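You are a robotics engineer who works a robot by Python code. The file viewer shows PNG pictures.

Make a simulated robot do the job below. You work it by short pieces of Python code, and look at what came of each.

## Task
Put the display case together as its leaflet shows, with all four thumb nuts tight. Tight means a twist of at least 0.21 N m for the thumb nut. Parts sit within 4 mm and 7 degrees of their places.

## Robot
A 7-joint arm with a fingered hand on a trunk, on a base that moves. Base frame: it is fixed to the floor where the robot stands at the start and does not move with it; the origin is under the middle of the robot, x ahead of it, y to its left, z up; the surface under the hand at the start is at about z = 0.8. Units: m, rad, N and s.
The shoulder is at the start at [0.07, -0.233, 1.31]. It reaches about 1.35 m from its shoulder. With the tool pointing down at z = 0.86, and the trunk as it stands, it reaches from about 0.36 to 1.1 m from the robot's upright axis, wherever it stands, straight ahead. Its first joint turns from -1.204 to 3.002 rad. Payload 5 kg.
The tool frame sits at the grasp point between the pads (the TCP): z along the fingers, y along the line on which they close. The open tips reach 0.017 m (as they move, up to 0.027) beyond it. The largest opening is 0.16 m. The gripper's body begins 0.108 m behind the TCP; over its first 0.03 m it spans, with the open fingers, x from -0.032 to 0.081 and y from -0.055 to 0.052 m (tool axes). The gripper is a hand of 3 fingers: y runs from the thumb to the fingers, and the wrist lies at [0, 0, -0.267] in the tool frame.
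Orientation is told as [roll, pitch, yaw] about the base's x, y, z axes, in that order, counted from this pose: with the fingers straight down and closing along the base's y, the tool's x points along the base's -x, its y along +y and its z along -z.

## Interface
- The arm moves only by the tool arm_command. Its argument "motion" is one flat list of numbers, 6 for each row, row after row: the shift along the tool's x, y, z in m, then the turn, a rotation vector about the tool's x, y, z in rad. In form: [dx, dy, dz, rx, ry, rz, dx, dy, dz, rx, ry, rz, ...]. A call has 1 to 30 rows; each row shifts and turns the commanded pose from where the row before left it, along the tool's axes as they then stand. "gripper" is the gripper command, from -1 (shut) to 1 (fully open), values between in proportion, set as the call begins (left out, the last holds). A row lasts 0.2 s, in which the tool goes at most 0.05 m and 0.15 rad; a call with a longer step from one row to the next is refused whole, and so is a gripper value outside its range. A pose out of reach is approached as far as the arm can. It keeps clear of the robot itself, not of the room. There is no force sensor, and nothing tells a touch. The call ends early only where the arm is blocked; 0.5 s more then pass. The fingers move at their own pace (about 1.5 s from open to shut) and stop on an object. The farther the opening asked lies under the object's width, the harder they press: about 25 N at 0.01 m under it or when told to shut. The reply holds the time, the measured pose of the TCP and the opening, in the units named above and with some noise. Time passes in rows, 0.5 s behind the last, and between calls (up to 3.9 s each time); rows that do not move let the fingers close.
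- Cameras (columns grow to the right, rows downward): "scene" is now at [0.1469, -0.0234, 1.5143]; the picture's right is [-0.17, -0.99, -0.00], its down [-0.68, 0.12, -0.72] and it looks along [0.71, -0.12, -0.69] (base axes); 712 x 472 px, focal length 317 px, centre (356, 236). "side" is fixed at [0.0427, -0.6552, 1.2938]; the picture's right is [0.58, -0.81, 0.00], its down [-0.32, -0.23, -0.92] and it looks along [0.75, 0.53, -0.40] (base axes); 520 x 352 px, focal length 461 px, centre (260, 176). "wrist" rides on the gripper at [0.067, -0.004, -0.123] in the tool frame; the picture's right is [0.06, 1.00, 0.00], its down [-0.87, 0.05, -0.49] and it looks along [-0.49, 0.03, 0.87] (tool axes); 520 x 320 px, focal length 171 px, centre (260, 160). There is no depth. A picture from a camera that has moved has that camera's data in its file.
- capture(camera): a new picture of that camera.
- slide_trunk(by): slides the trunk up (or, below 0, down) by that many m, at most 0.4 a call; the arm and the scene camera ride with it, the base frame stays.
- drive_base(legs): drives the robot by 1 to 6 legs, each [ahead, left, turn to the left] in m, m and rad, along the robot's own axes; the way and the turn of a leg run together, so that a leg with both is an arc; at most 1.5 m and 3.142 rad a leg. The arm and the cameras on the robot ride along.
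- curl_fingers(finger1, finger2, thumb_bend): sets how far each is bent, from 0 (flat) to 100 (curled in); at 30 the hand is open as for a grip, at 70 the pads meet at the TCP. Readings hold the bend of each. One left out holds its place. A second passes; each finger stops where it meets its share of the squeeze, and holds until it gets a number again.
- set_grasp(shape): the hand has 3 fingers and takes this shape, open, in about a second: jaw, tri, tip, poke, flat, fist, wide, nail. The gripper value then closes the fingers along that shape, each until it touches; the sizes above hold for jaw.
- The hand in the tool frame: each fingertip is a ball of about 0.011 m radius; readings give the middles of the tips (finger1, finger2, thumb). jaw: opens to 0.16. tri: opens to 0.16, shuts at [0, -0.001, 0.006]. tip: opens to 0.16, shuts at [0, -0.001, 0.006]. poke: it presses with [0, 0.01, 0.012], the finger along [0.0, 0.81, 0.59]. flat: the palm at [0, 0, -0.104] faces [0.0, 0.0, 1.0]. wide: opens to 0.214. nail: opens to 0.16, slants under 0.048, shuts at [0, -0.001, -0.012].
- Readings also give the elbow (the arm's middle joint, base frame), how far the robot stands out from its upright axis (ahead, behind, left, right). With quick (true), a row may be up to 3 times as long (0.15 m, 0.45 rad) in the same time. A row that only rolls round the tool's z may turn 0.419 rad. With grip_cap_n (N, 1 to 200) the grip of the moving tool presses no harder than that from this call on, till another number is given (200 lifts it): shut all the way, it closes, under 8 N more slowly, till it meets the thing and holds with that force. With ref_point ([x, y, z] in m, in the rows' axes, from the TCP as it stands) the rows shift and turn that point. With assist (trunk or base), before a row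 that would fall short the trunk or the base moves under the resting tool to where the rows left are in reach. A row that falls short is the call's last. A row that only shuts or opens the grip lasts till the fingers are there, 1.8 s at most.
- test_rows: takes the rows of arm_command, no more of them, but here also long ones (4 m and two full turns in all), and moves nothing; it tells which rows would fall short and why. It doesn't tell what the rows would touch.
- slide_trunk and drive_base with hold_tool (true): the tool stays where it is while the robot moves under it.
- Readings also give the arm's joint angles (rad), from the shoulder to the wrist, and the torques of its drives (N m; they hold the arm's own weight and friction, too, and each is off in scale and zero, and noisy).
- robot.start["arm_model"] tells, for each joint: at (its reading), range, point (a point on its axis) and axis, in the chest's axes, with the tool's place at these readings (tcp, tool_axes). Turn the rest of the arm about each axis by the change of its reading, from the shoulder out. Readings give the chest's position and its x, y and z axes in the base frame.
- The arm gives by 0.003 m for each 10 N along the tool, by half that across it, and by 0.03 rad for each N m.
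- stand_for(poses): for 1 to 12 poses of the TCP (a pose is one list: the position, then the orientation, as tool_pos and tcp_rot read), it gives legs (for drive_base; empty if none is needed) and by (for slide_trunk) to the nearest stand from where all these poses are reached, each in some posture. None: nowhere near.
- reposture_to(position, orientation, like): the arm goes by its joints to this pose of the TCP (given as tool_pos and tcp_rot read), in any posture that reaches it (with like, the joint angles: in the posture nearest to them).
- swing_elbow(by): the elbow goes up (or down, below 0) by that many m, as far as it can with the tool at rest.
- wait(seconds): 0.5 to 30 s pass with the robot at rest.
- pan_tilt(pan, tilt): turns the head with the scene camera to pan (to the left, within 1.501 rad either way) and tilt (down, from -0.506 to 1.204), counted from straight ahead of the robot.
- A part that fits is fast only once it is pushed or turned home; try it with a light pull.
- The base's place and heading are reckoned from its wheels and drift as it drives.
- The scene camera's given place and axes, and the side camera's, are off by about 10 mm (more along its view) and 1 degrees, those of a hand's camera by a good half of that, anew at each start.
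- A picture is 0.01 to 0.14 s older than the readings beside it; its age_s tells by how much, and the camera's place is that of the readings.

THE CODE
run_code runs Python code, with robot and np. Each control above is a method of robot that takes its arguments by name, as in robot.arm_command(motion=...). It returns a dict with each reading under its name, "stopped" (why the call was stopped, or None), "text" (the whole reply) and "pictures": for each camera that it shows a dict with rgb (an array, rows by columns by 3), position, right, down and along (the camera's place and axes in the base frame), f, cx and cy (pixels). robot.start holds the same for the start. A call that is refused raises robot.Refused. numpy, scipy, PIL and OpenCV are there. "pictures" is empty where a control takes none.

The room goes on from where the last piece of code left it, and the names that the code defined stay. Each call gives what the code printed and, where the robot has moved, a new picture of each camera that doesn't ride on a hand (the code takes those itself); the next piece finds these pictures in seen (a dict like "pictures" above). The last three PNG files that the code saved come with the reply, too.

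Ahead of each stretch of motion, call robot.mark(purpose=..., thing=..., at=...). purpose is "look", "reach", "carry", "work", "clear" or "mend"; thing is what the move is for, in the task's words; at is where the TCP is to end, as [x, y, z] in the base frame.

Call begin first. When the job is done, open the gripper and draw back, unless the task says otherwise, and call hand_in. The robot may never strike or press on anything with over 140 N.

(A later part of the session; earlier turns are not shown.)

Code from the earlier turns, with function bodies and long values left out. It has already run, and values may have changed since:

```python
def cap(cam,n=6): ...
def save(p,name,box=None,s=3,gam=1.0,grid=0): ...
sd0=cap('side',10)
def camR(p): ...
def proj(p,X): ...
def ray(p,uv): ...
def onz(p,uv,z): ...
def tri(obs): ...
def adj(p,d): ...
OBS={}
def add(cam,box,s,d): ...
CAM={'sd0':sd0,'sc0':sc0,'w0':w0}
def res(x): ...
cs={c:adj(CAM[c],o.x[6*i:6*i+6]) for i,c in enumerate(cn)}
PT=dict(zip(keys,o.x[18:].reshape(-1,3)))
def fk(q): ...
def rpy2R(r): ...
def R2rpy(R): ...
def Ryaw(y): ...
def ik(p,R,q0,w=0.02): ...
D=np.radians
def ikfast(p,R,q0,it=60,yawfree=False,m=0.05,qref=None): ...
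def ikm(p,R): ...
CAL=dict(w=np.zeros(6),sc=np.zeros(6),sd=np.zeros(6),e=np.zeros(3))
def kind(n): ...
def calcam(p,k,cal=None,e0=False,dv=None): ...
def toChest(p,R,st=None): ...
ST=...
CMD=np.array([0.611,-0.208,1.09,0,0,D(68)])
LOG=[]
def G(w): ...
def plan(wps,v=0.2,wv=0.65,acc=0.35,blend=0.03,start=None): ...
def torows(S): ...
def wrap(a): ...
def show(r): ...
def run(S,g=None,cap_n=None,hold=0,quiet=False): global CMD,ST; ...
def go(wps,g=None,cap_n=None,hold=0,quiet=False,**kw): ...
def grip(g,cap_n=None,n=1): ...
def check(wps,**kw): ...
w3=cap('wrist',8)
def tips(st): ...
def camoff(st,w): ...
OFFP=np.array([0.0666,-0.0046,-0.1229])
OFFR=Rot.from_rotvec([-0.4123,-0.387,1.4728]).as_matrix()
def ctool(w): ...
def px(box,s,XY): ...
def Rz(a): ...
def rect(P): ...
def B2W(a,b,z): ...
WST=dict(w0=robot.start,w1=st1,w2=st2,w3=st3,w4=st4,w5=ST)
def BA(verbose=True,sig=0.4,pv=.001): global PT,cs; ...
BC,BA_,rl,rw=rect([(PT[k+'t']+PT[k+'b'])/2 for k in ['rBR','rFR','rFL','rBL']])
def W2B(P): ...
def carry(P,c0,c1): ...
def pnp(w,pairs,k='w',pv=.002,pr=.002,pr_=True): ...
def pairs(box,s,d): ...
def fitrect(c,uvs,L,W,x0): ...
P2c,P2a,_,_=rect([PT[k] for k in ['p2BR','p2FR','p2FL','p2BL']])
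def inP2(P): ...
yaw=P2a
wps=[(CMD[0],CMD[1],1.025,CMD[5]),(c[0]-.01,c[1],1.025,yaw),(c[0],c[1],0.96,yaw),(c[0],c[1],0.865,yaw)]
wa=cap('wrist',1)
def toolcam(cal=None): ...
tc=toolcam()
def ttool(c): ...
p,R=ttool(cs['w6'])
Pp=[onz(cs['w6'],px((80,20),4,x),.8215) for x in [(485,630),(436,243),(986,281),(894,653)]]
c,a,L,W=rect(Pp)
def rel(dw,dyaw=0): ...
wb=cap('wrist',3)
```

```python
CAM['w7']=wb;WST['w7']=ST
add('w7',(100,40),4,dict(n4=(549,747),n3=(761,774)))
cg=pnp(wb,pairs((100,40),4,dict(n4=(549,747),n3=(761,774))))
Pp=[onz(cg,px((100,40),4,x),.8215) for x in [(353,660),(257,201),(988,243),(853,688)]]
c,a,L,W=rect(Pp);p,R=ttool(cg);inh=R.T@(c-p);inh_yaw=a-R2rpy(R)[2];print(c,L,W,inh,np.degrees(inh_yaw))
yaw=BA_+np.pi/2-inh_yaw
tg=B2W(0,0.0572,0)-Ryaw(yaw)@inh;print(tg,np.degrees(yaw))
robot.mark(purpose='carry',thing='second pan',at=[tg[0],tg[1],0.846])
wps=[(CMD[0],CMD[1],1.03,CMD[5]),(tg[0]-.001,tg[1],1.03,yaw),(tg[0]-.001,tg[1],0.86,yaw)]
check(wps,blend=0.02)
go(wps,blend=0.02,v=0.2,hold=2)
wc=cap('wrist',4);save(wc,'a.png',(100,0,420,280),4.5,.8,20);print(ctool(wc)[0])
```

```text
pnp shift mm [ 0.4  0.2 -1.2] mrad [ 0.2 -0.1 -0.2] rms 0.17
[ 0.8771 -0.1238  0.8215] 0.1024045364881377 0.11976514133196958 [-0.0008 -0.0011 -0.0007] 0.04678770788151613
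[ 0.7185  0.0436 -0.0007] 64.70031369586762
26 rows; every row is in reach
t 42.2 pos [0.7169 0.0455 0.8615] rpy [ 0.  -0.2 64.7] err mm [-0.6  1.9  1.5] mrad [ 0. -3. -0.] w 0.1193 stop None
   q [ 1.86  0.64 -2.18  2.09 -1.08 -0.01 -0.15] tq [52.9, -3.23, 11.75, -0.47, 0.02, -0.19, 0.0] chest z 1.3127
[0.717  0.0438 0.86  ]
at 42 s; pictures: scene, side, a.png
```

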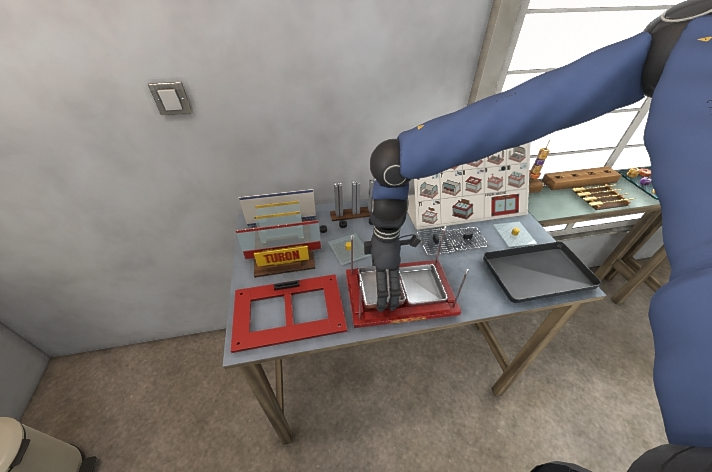

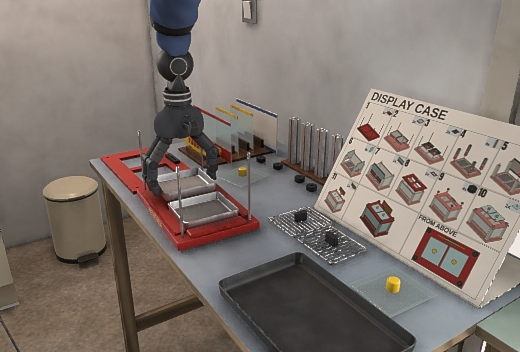

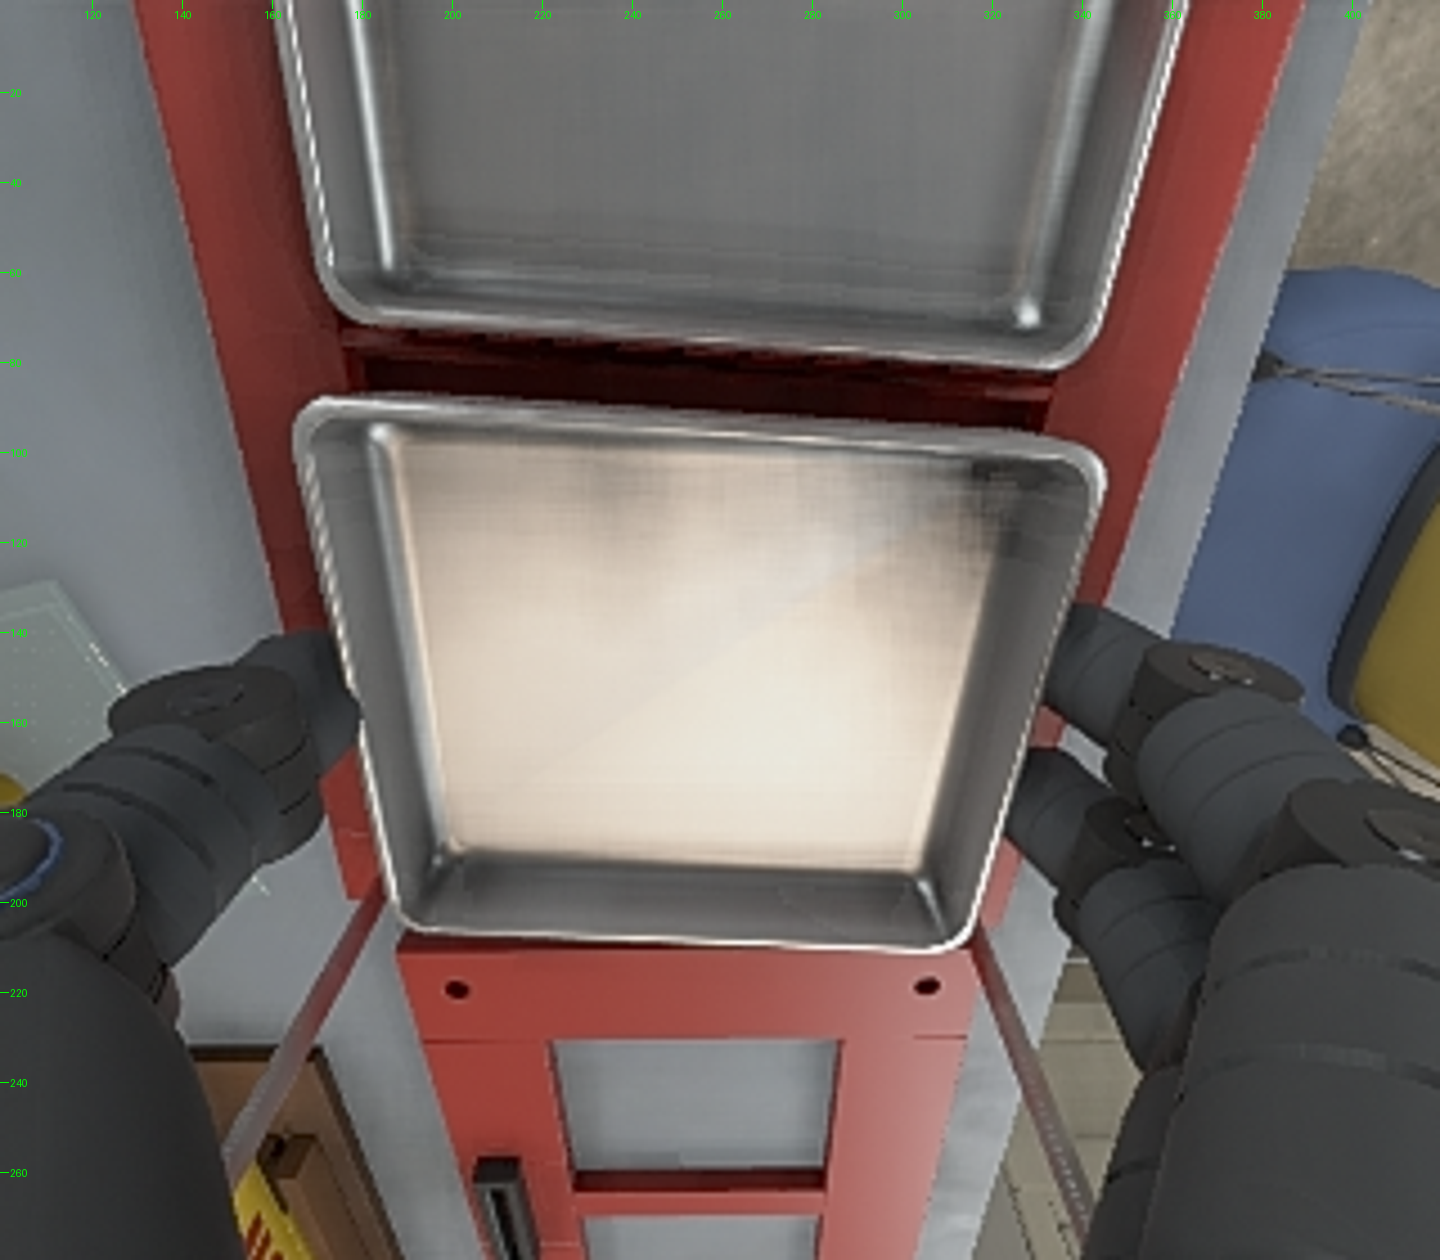

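```python
BC,BA_,rl,rw=rect([(PT[k+'t']+PT[k+'b'])/2 for k in ['rBR','rFR','rFL','rBL']]);print(BC,np.degrees(BA_))
bx=(100,0)
prs=pairs(bx,4.5,dict(hBR=(457,990),hFR=(927,987),bBL=(346,896),bFL=(1003,924)))+[(B2W(-0.0008+.061,-0.0553+.0525,.8412),px(bx,4.5,(331,315))),(B2W(-0.0008-.061,-0.0553+.0525,.8412),px(bx,4.5,(1090,371)))]
c=pnp(wc,prs)
for L,W in [(.122,.105),(.121,.104)]:
    x,M=fitrect(c,[px(bx,4.5,v) for v in [(291,403),(1112,455),(963,954),(403,925)]],L,W,np.r_[B2W(0,.057,.86),0,0,BA_]);print(W2B(x[:3]),np.degrees(x[3:]),np.degrees(BA_))
print(ttool(c)[0])
for xy in [(133,0),(278,620),(1303,0),(1112,600),(345,345),(1055,378)]: print(W2B(onz(c,px(bx,4.5,xy),.821)),W2B(onz(c,px(bx,4.5,xy),.8285)))
```

```text
[ 0.6957 -0.0078  0.8976] -25.308254733414547
pnp shift mm [ 2.1  1.2 -0.7] mrad [-0.9  1.  -2.6] rms 0.52
[-0.0003  0.0602  0.8578] [ -0.0481   1.3314 -24.6759] -25.308254733414547
[-0.0002  0.0596  0.8588] [  0.0045   1.3228 -24.675 ] -25.308254733414547
[0.7191 0.0451 0.8594]
[ 0.0913 -0.0428  0.821 ] [ 0.087  -0.0414  0.8285]
[0.0915 0.0593 0.821 ] [0.0872 0.0559 0.8285]
[-0.088  -0.0548  0.821 ] [-0.0838 -0.0527  0.8285]
[-0.0898  0.0431  0.821 ] [-0.0855  0.0405  0.8285]
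[0.0674 0.0033 0.821 ] [0.0641 0.0026 0.8285]
[-0.0649  0.0003  0.821 ] [-0.0618 -0.0002  0.8285]
at 42 s; pictures: none, as the robot has not moved
```

```python
d=Rz(BA_)@np.array([0.0008,-0.0022,0]);z0=CMD[2]
go([rel(d+[0,0,-.003],D(-.3)),rel(d+[0,0,-0.0135],D(-.3))],v=0.03,blend=0.003)
robot.mark(purpose='clear',thing='second pan',at=list(CMD[:3]))
grip(G(0.134))
wd=cap('wrist',3);save(wd,'a.png',(100,0,420,280),4.5,.8,20)
save(w3,'b.png',(30,0,200,190),7,.8,10)
save(sd0,'c.png',(260,195,375,270),11,.8,10)
```

```text
t 43.2 pos [0.7176 0.0425 0.8468] rpy [ 0.3  0.1 64.6] err mm [0.3 1.2 0.3] mrad [6. 1. 4.] w 0.119 stop None
   q [ 1.84  0.64 -2.19  2.08 -1.08 -0.02 -0.16] tq [49.48, -3.8, 11.17, -0.85, 0.25, -0.21, -0.08] chest z 1.3128
t 44.7 pos [0.7185 0.0424 0.8462] rpy [ 0.1 -0.1 64.5] err mm [ 1.2  1.1 -0.3] mrad [ 2. -2.  2.] w 0.1345 stop None
   q [ 1.84  0.64 -2.19  2.08 -1.07 -0.03 -0.16] tq [52.98, -3.31, 11.94, -1.42, -0.07, -0.17, -0.06] chest z 1.3127
at 45 s; pictures: scene, side, a.png, b.png, c.png
```

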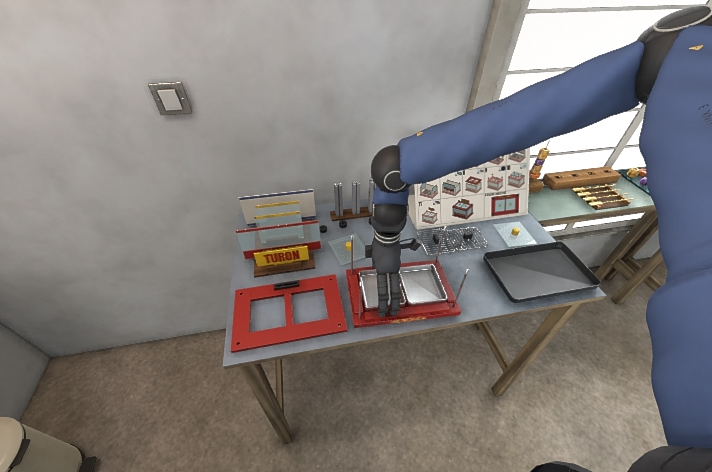

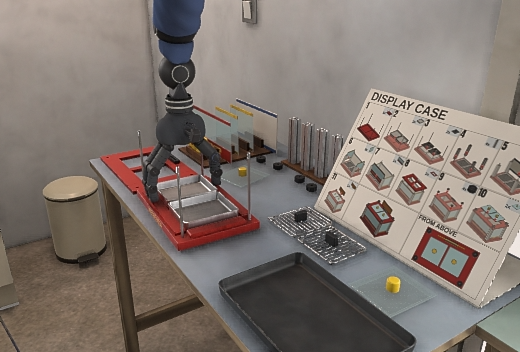

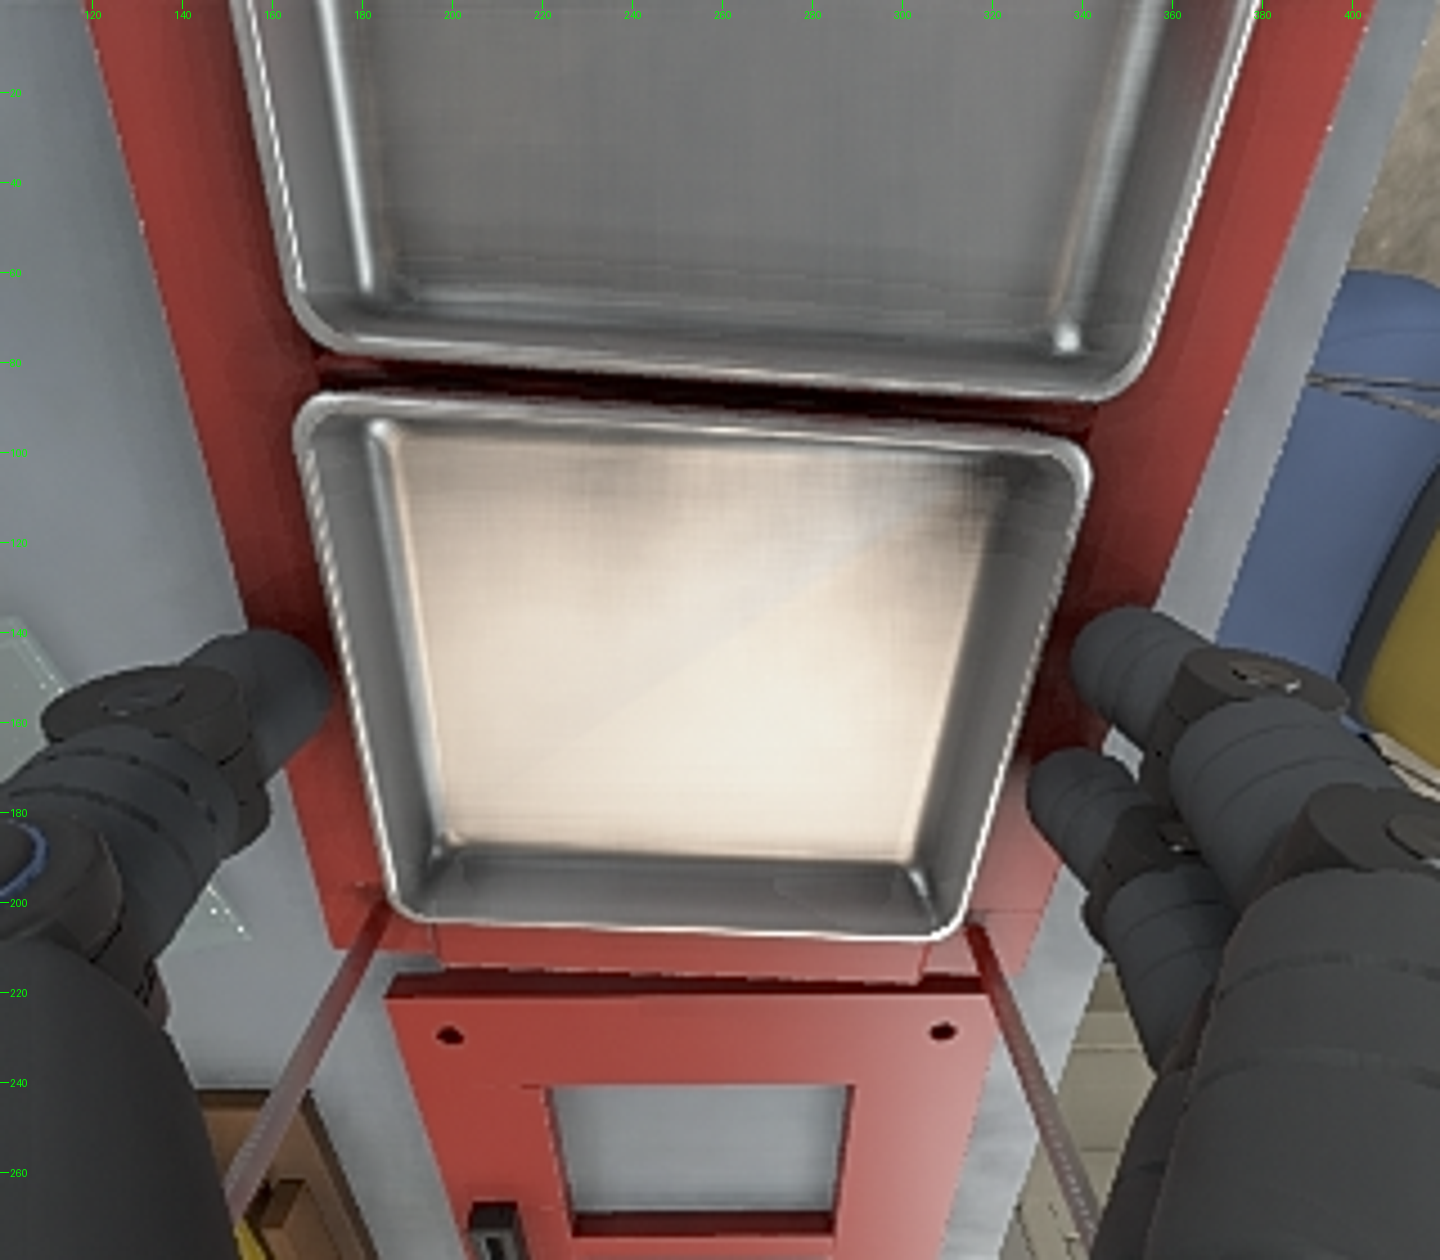

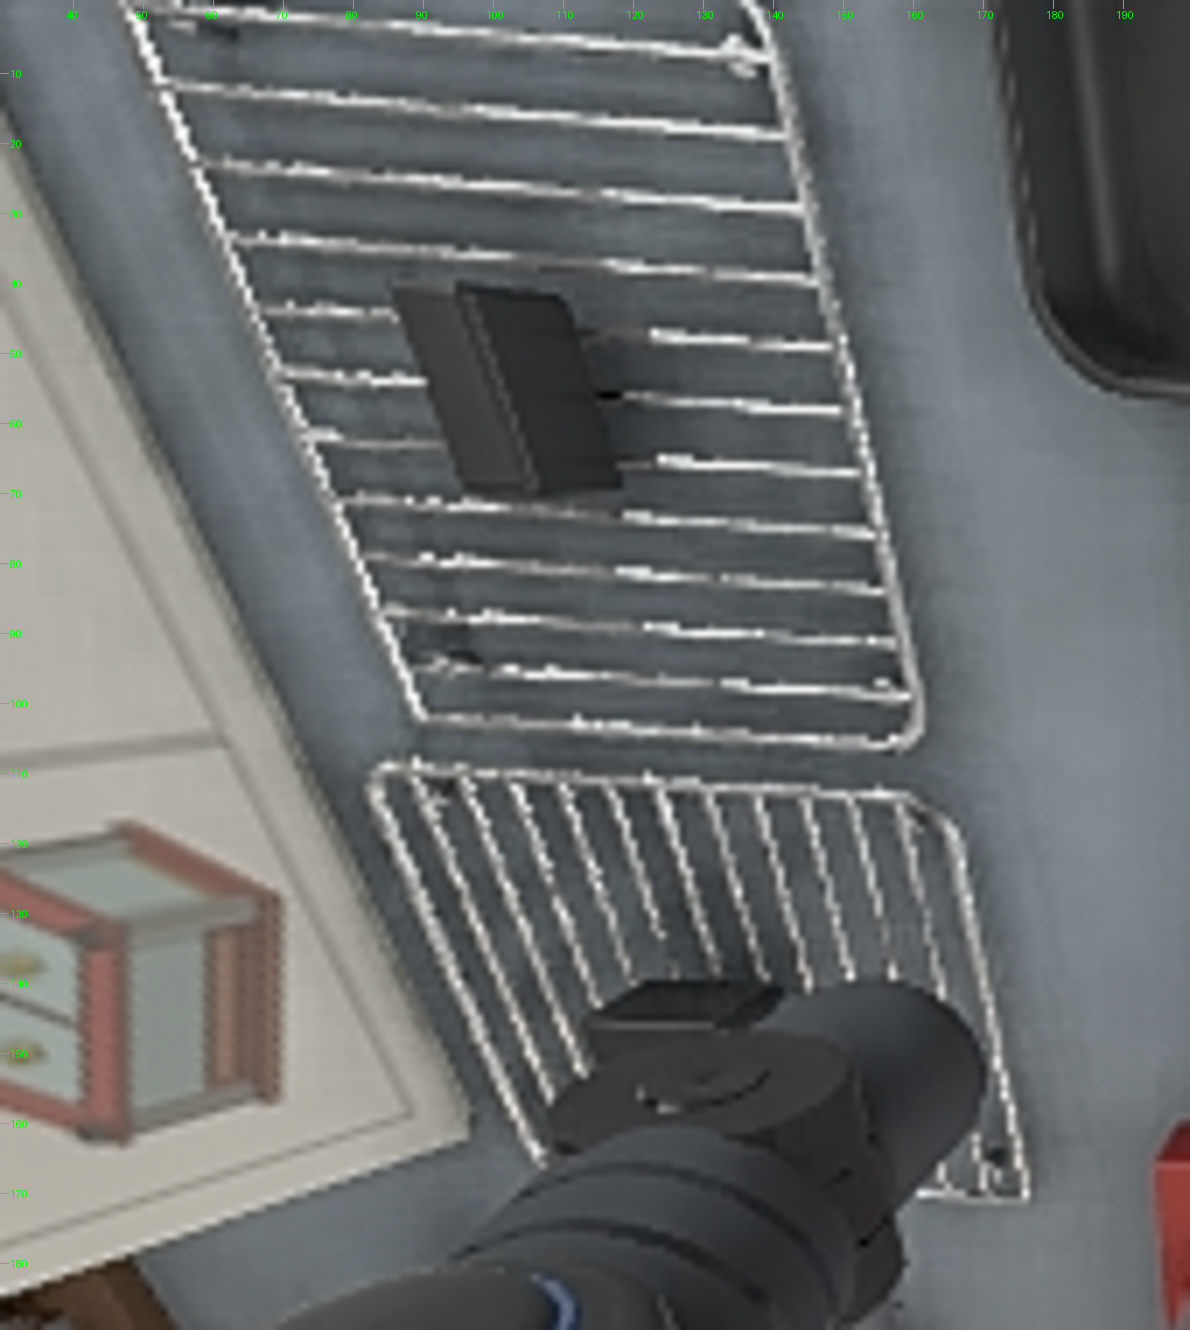

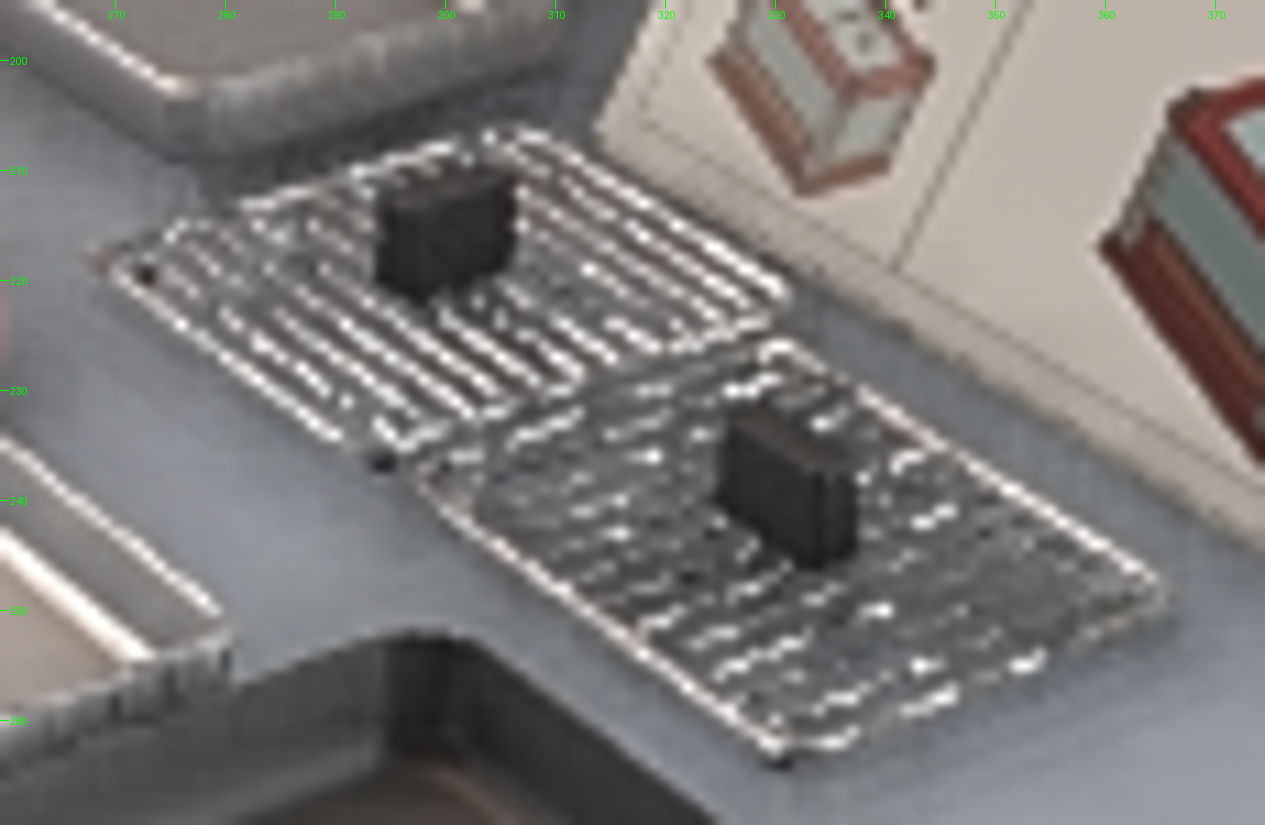

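```python
bx=(100,0)
CAM['w8']=wd;WST['w8']=ST
add('w8',bx,4.5,dict(hBR=(450,1035),hFR=(943,1031),bBL=(334,947),bFL=(1021,972),rFLb=(974,932),rBLb=(384,909),fBR=(385,996),fFR=(999,994)))
add('w3',(30,0),7,dict(h2=(460,388)));add('sd0',(260,195),11,dict(h2=(790,437),h1=(447,190)));add('w6',(80,20),4,dict(h1=(79,280)))
OBS['kL'].pop('w3')
BA(['h1','h2','rBLb','rFLb','bBL','bFL'],pv=.0015)
BC,BA_,rl,rw=rect([(PT[k+'t']+PT[k+'b'])/2 for k in ['rBR','rFR','rFL','rBL']]);print(BC,np.degrees(BA_),rl,rw)
x,M=fitrect(cs['w8'],[px(bx,4.5,v) for v in [(290,398),(1096,453),(953,941),(398,915)]],.1215,.1045,np.r_[B2W(0,.057,.84),0,0,BA_]);print('pan2',W2B(x[:3]),np.degrees(x[3:]),M[:,2])
print('pan1 edge',[W2B(onz(cs['w8'],px(bx,4.5,v),x[2])) for v in [(300,343),(1136,403)]])
H1=[onz(cs['w6'],px((80,20),4,v),PT['h1'][2]) for v in [(78,343),(27,209),(76,206),(127,347)]];print(rect(H1))
H2=[onz(cs['w3'],px((30,0),7,v),PT['h2'][2]) for v in [(390,286),(456,283),(535,494),(461,491)]];print(rect(H2))
R2=[onz(cs['w2'],px((140,20),4.6,v),.809) for v in [(27,17),(255,34),(283,317),(90,309)]];print(rect(R2))
R1=[onz(cs['w2'],px((140,20),4.6,v),.809) for v in [(65,326),(292,339),(308,520),(101,513)]];print(rect(R1))
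c=rect(H1)[0];yaw=rect(R1)[1]
robot.mark(purpose='reach',thing='first wire rack',at=[c[0],c[1],0.828])
wps=[(CMD[0],CMD[1],1.025,CMD[5]),(c[0],c[1],1.025,yaw),(c[0],c[1],0.885,yaw)]
check(wps)
go(wps,blend=[0.025,0.03,.02],v=0.22)
r=robot.set_grasp(shape='tri');ST=r;print(r['text'])
```

```text
cal {'w': array([ 0.0036, -0.0047,  0.0013, -0.0081,  0.0047,  0.0002]), 'sc': array([ 0.0008, -0.0068, -0.0162,  0.0009,  0.0172, -0.0007]), 'sd': array([-0.0079,  0.0094, -0.0231, -0.0012,  0.0082,  0.0005]), 'e': array([-0.0046,  0.0036, -0.0125])} 
sd w [0.0009 0.0023 0.0039 0.0015 0.002  0.0031] cost 122.42501292131071 417
rFLb [0.6816 0.136  0.8228] [1.5 1.5 4.6] {'sd0': [0.3, 0.7]}
rBLb [0.8151 0.0722 0.824 ] [1.9 1.8 4.8] {}
bFL [0.6733 0.1578 0.8204] [1.6 1.6 4.6] {'sd0': [-0.8, 0.2], 'sc0': [0.0, -0.7], 'sc1': [0.6, 0.2]}
bBL [0.8379 0.0811 0.8202] [1.6 1.5 4.7] {}
h2 [ 0.7435 -0.3298  0.8292] [1.2 1.  4.6] {'w0': [0.2, 0.7], 'w1': [-0.3, 0.6], 'w3': [0.6, 0.1]}
h1 [ 0.7902 -0.2306  0.8288] [1.  1.  4.6] {}
[ 0.6957 -0.0076  0.8974] -25.323665841182823 0.14866698011972737 0.24798834036696615
pan2 [0.0015 0.0551 0.8422] [ -0.3157   0.6631 -25.1976] [0.842  0.8432 0.8424 0.8412]
pan1 edge [array([ 0.0593, -0.0047,  0.8422]), array([-0.0633, -0.0043,  0.8422])]
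(array([ 0.7901, -0.2309,  0.8288]), np.float64(-0.37046755944049503), np.float64(0.026905178983156565), np.float64(0.010148711730092831))
(array([ 0.7442, -0.3295,  0.8292]), np.float64(-0.3595573515859616), np.float64(0.010355511844812586), np.float64(0.026443254522788832))
(array([ 0.7442, -0.33  ,  0.809 ]), np.float64(-0.37662184717622943), np.float64(0.0902997744724874), np.float64(0.10793903070669561))
(array([ 0.7909, -0.2308,  0.809 ]), np.float64(-0.38540991490571824), np.float64(0.1083391272404481), np.float64(0.09298284058593967))
24 rows; every row is in reach
t 49.7 pos [ 0.789  -0.2318  0.8826] rpy [ -0.1   0.4 -22. ] err mm [-1.1 -0.9 -2.4] mrad [-2.  7.  1.] w 0.134 stop None
   q [ 1.85  0.81 -2.17  1.6  -1.18  0.17  0.75] tq [56.62, -6.64, 13.44, -2.97, 0.01, -0.27, -0.05] chest z 1.3122
t: 50.6
tool_pos: [0.789, -0.2319, 0.8829]
tcp_rot: [-0.002, 0.004, -0.385]
gripper_width: 0.1594
shape: tri
bend: [29.0, 29.0, 31.0]
fingertips: [[0.0154, 0.0908, 0.006], [-0.0159, 0.0911, 0.0065], [0.0003, -0.0914, 0.0055]]
joint angles: [1.847, 0.812, -2.166, 1.604, -1.178, 0.171, 0.752]
joint torques: [56.71, -6.75, 13.39, -3.8, -0.03, -0.22, 0.0]
elbow: [0.3994, -0.2889, 1.4045]
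trunk travel left (down, up): [-0.704, 0.236]
robot x, y, heading: [0.2088, 0.4646, -0.404]
stands out: [0.874, 0.28, 0.28, 0.726]
chest position: [0.2071, 0.4586, 1.3122]
chest axes: [[0.9201, -0.3916, -0.0047], [0.3916, 0.9201, 0.0048], [0.0025, -0.0063, 1.0]]
head pan, tilt: [-0.169, 0.764]
at 51 s; pictures: scene, side
```

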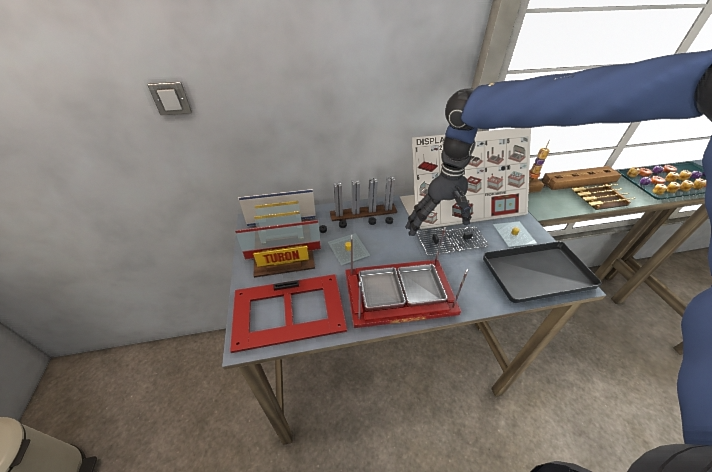

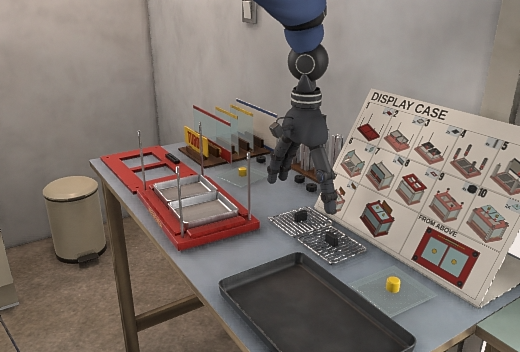

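```python
go([rel([0.0005,0.0005,-0.027])],g=G(0.032),v=0.03,hold=1)
print(ST['fingertips'],ST['bend'])
wb=cap('wrist',4);save(wb,'a.png',(100,20,420,260),4.5,.7,20)
sda=cap('side',3);save(sda,'b.png',(250,120,370,260),8,.6,10)
print(ttool(calcam(wb,'w')))
```

```text
t 52.3 pos [ 0.7894 -0.2307  0.8583] rpy [ -0.1   0.2 -22.1] err mm [-1.2 -0.3  0.3] mrad [-2.  4.  0.] w 0.07 stop None
   q [ 1.81  0.81 -2.16  1.59 -1.15  0.15  0.75] tq [55.64, -6.64, 13.15, -3.15, -0.06, -0.05, -0.01] chest z 1.3122
[[0.0151, 0.0392, 0.006], [-0.0145, 0.0404, 0.0069], [-0.0002, -0.0529, 0.005]] [56.0, 55.0, 49.0]
(array([ 0.791 , -0.2301,  0.8569]), array([[-0.9272,  0.3745, -0.0051],
       [ 0.3745,  0.9272, -0.0016],
       [ 0.0041, -0.0034, -1.    ]]))
at 53 s; pictures: scene, side, a.png, b.png
```

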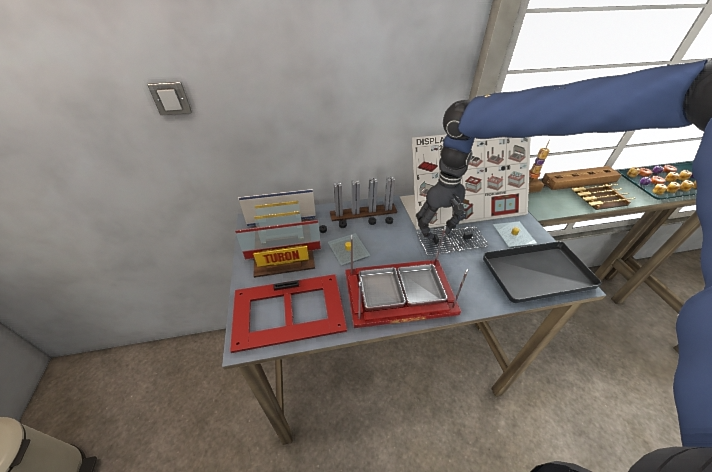

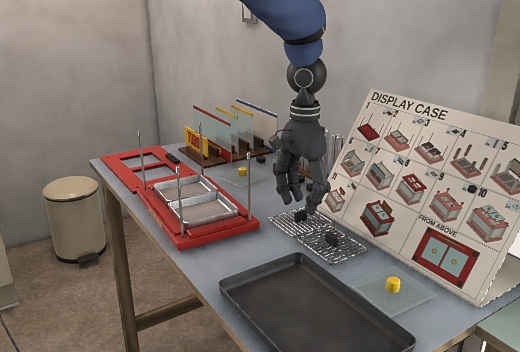

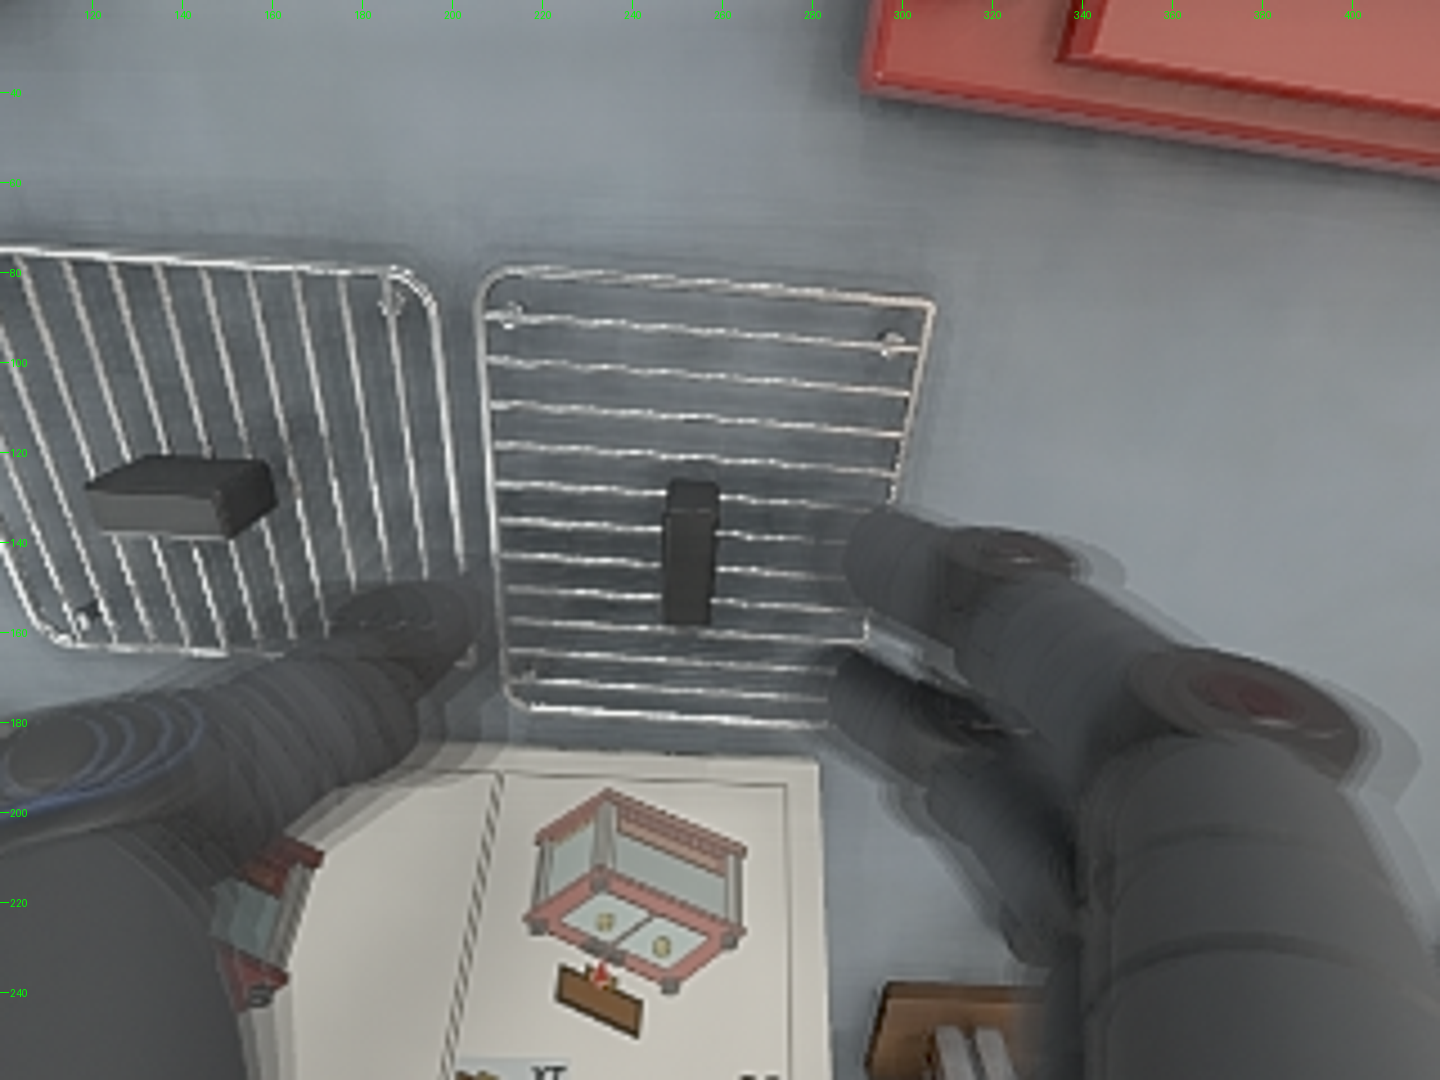

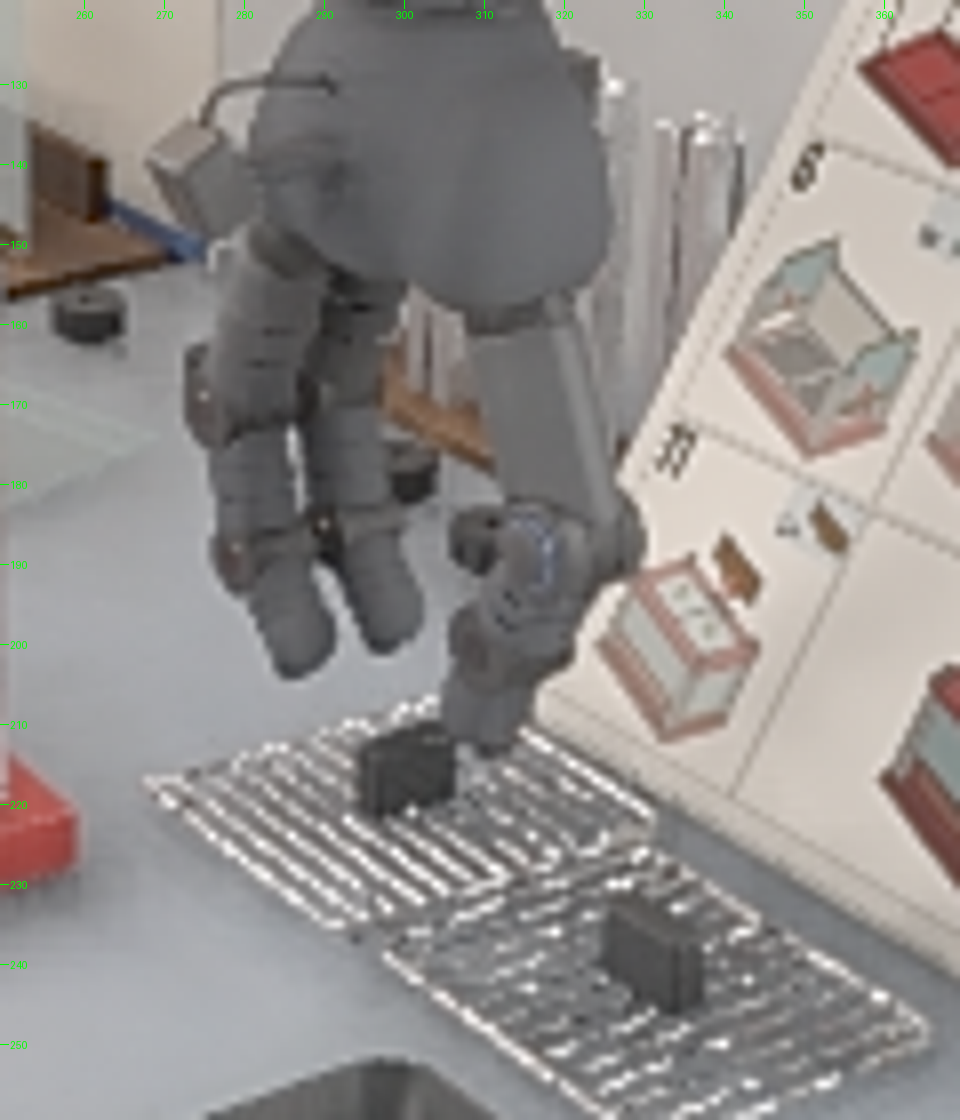

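```python
wb=cap('wrist',4);save(wb,'a.png',(100,20,420,260),4.5,.7,20)
sda=cap('side',3);save(sda,'b.png',(250,120,370,260),8,.6,10)
print(ttool(calcam(wb,'w')))
```

```text
(array([ 0.7909, -0.2301,  0.8569]), array([[-0.9272,  0.3745, -0.0051],
       [ 0.3745,  0.9272, -0.0016],
       [ 0.0041, -0.0033, -1.    ]]))
at 53 s; pictures: a.png, b.png
```

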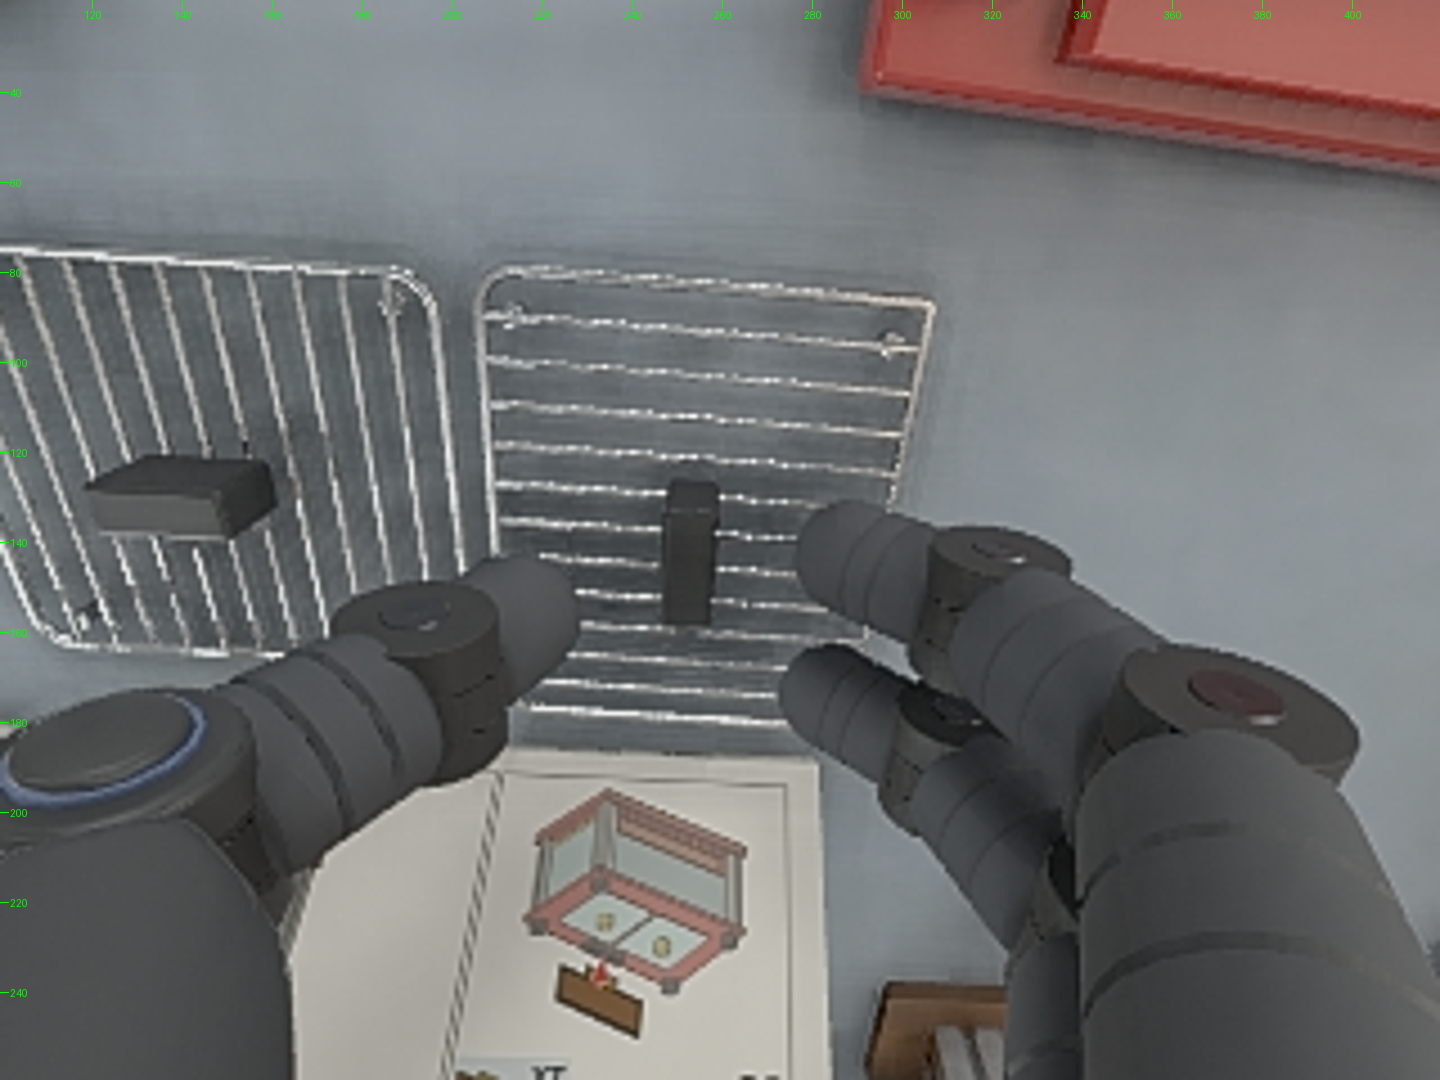

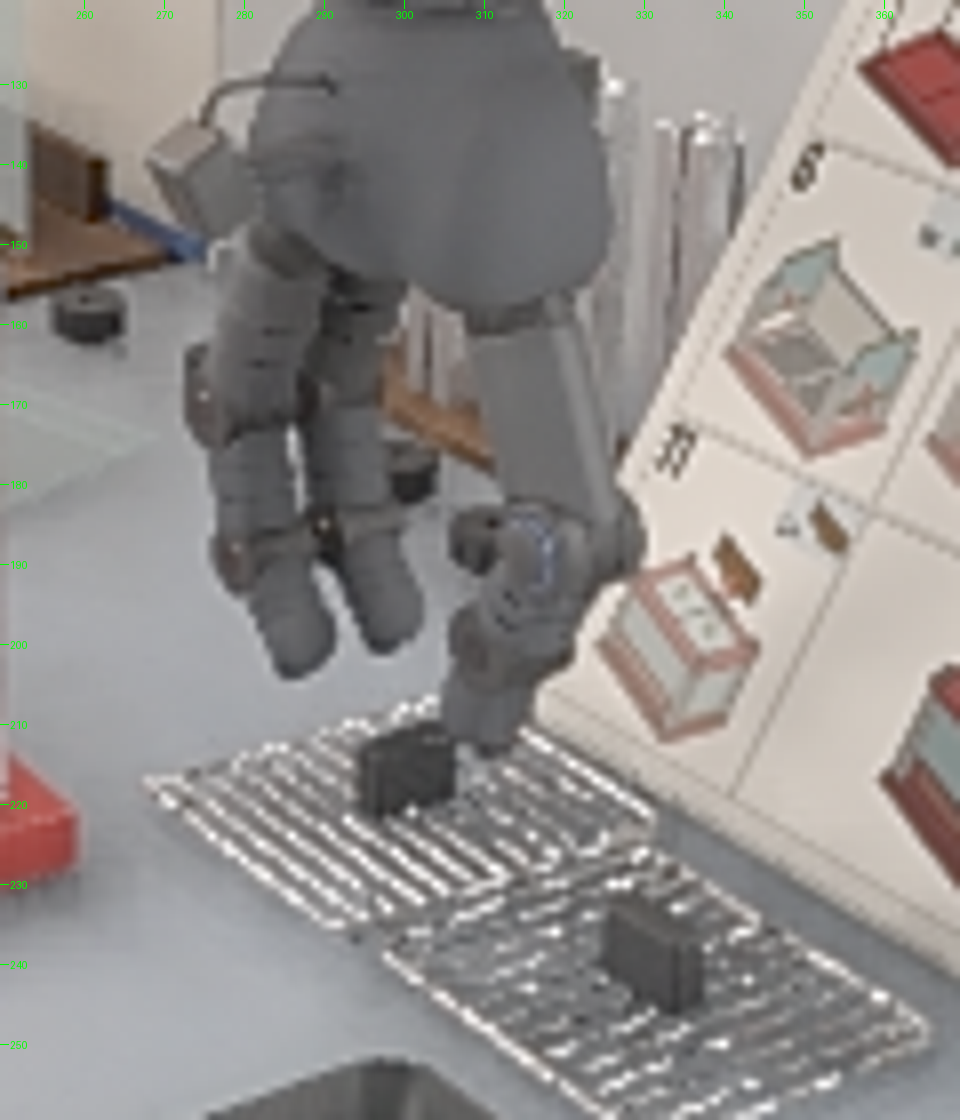

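```python
bx=(100,20)
CAM['w9']=wb;WST['w9']=ST
add('w9',bx,4.5,dict(h1=(689,567),h2=(161,511),LfL=(818,762),bBR=(872,80),cRBo=(1091,55)))
OBS['bBR'].pop('w9');OBS['cRBo'].pop('w9')
add('w9',bx,4.5,dict(k1FL=(933,304),k1FR=(478,267),k1BR=(507,707)))
add('w2',(140,20),4.6,dict(k1FL=(308,520),k1FR=(292,339),k1BR=(65,326)));add('w3',(30,0),7,dict(k1FL=(1026,1197),k1BR=(364,766),k1FR=(950,797)));add('sd0',(260,195),11,dict(k1FL=(88,259)))
BA(['h1','h2','k1FL','k1FR','k1BR','LfL'],pv=.0015)
c=cs['w9'];p,R=ttool(c);print(p,np.degrees(R2rpy(R)))
H=[onz(c,px(bx,4.5,v),PT['h1'][2]) for v in [(662,623),(665,513),(718,514),(711,625)]];hc,ha,L,W=rect(H);print(hc,np.degrees(ha),L,W,R.T@(hc-p))
zk=PT['k1FL'][2]
E=[onz(c,px(bx,4.5,v),zk) for v in [(481,330),(503,660),(925,345),(868,630),(530,273),(900,301),(550,709),(780,722)]]
for e in E: print(Rz(-R2rpy(R)[2])@(e-hc))
for xy in [(520,612),(853,557),(827,692)]: print(onz(toolcam(),px(bx,4.5,xy),0.006))
```

```text
cal {'w': array([ 0.0037, -0.0048,  0.0012, -0.008 ,  0.0044,  0.0004]), 'sc': array([ 0.0006, -0.0067, -0.0168,  0.0009,  0.0173, -0.0006]), 'sd': array([-0.0079,  0.0096, -0.0243, -0.0013,  0.0084,  0.0008]), 'e': array([-0.0047,  0.0032, -0.0126])} 
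sd w [0.0008 0.0022 0.0039 0.0015 0.002  0.0031] cost 125.3390362153974 434
h2 [ 0.7439 -0.3301  0.8281] [1.  0.9 4.6] {'w0': [0.1, 0.7], 'w1': [-0.2, 0.6], 'w3': [1.0, 0.3]}
h1 [ 0.7899 -0.2312  0.8285] [0.9 0.9 4.6] {}
LfL [ 0.8709 -0.2216  0.8029] [1.6 1.1 4.8] {}
k1FL [ 0.7588 -0.1683  0.8072] [1.  1.  4.7] {}
k1FR [ 0.7232 -0.2535  0.807 ] [0.9 0.9 4.7] {}
k1BR [ 0.8197 -0.293   0.812 ] [1.3 1.  4.7] {}
[ 0.7909 -0.2291  0.8577] [ -0.1922   0.2387 -21.9913]
[ 0.7906 -0.2318  0.8285] -21.366473291300572 0.02598502606197186 0.010853740081548454 [-0.0008 -0.0025  0.0293]
[-0.0424 -0.0459 -0.0212]
[ 0.0386 -0.0474 -0.0212]
[-0.0453  0.0469 -0.0212]
[ 0.0238  0.0459 -0.0212]
[-0.0539 -0.0351 -0.0212]
[-0.0535  0.0401 -0.0212]
[ 0.0535 -0.0359 -0.0212]
[ 0.0539  0.0265 -0.0212]
[-0.     -0.0332  0.006 ]
[0.0149 0.0267 0.006 ]
[-0.0144  0.026   0.006 ]
at 53 s; pictures: none, as the robot has not moved
```

```python
d=R@np.array([-0.0008,-0.0012,0]);d[2]=0.8282-p[2]
go([rel(d)],v=0.06)
grip(-1,cap_n=15);print(ST['fingertips'],ST['bend'])
wb=cap('wrist',4);save(wb,'a.png',(100,20,420,260),4.5,.7,20)
print(ttool(calcam(wb,'w'))[0])
```

```text
t 54.2 pos [ 0.7906 -0.2302  0.8289] rpy [ -0.1   0.2 -22.1] err mm [-0.3  1.6  0.4] mrad [-2.  4.  0.] w 0.0329 stop None
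   q [ 1.76  0.8  -2.16  1.57 -1.12  0.13  0.74] tq [57.31, -4.28, 13.46, -2.23, -0.06, -0.23, 0.04] chest z 1.3184
t 55.7 pos [ 0.7906 -0.2301  0.8289] rpy [ -0.1   0.2 -22.1] err mm [-0.3  1.7  0.4] mrad [-2.  4.  0.] w 0.0068 stop None
   q [ 1.76  0.8  -2.16  1.57 -1.12  0.13  0.74] tq [57.45, -3.94, 12.11, -2.39, 0.08, -0.16, -0.17] chest z 1.3184
[[0.0151, 0.0134, 0.0057], [-0.0148, 0.0129, 0.0074], [-0.0002, -0.0181, 0.0056]] [68.0, 69.0, 68.0]
[ 0.7899 -0.2305  0.8287]
at 56 s; pictures: scene, side, a.png
```

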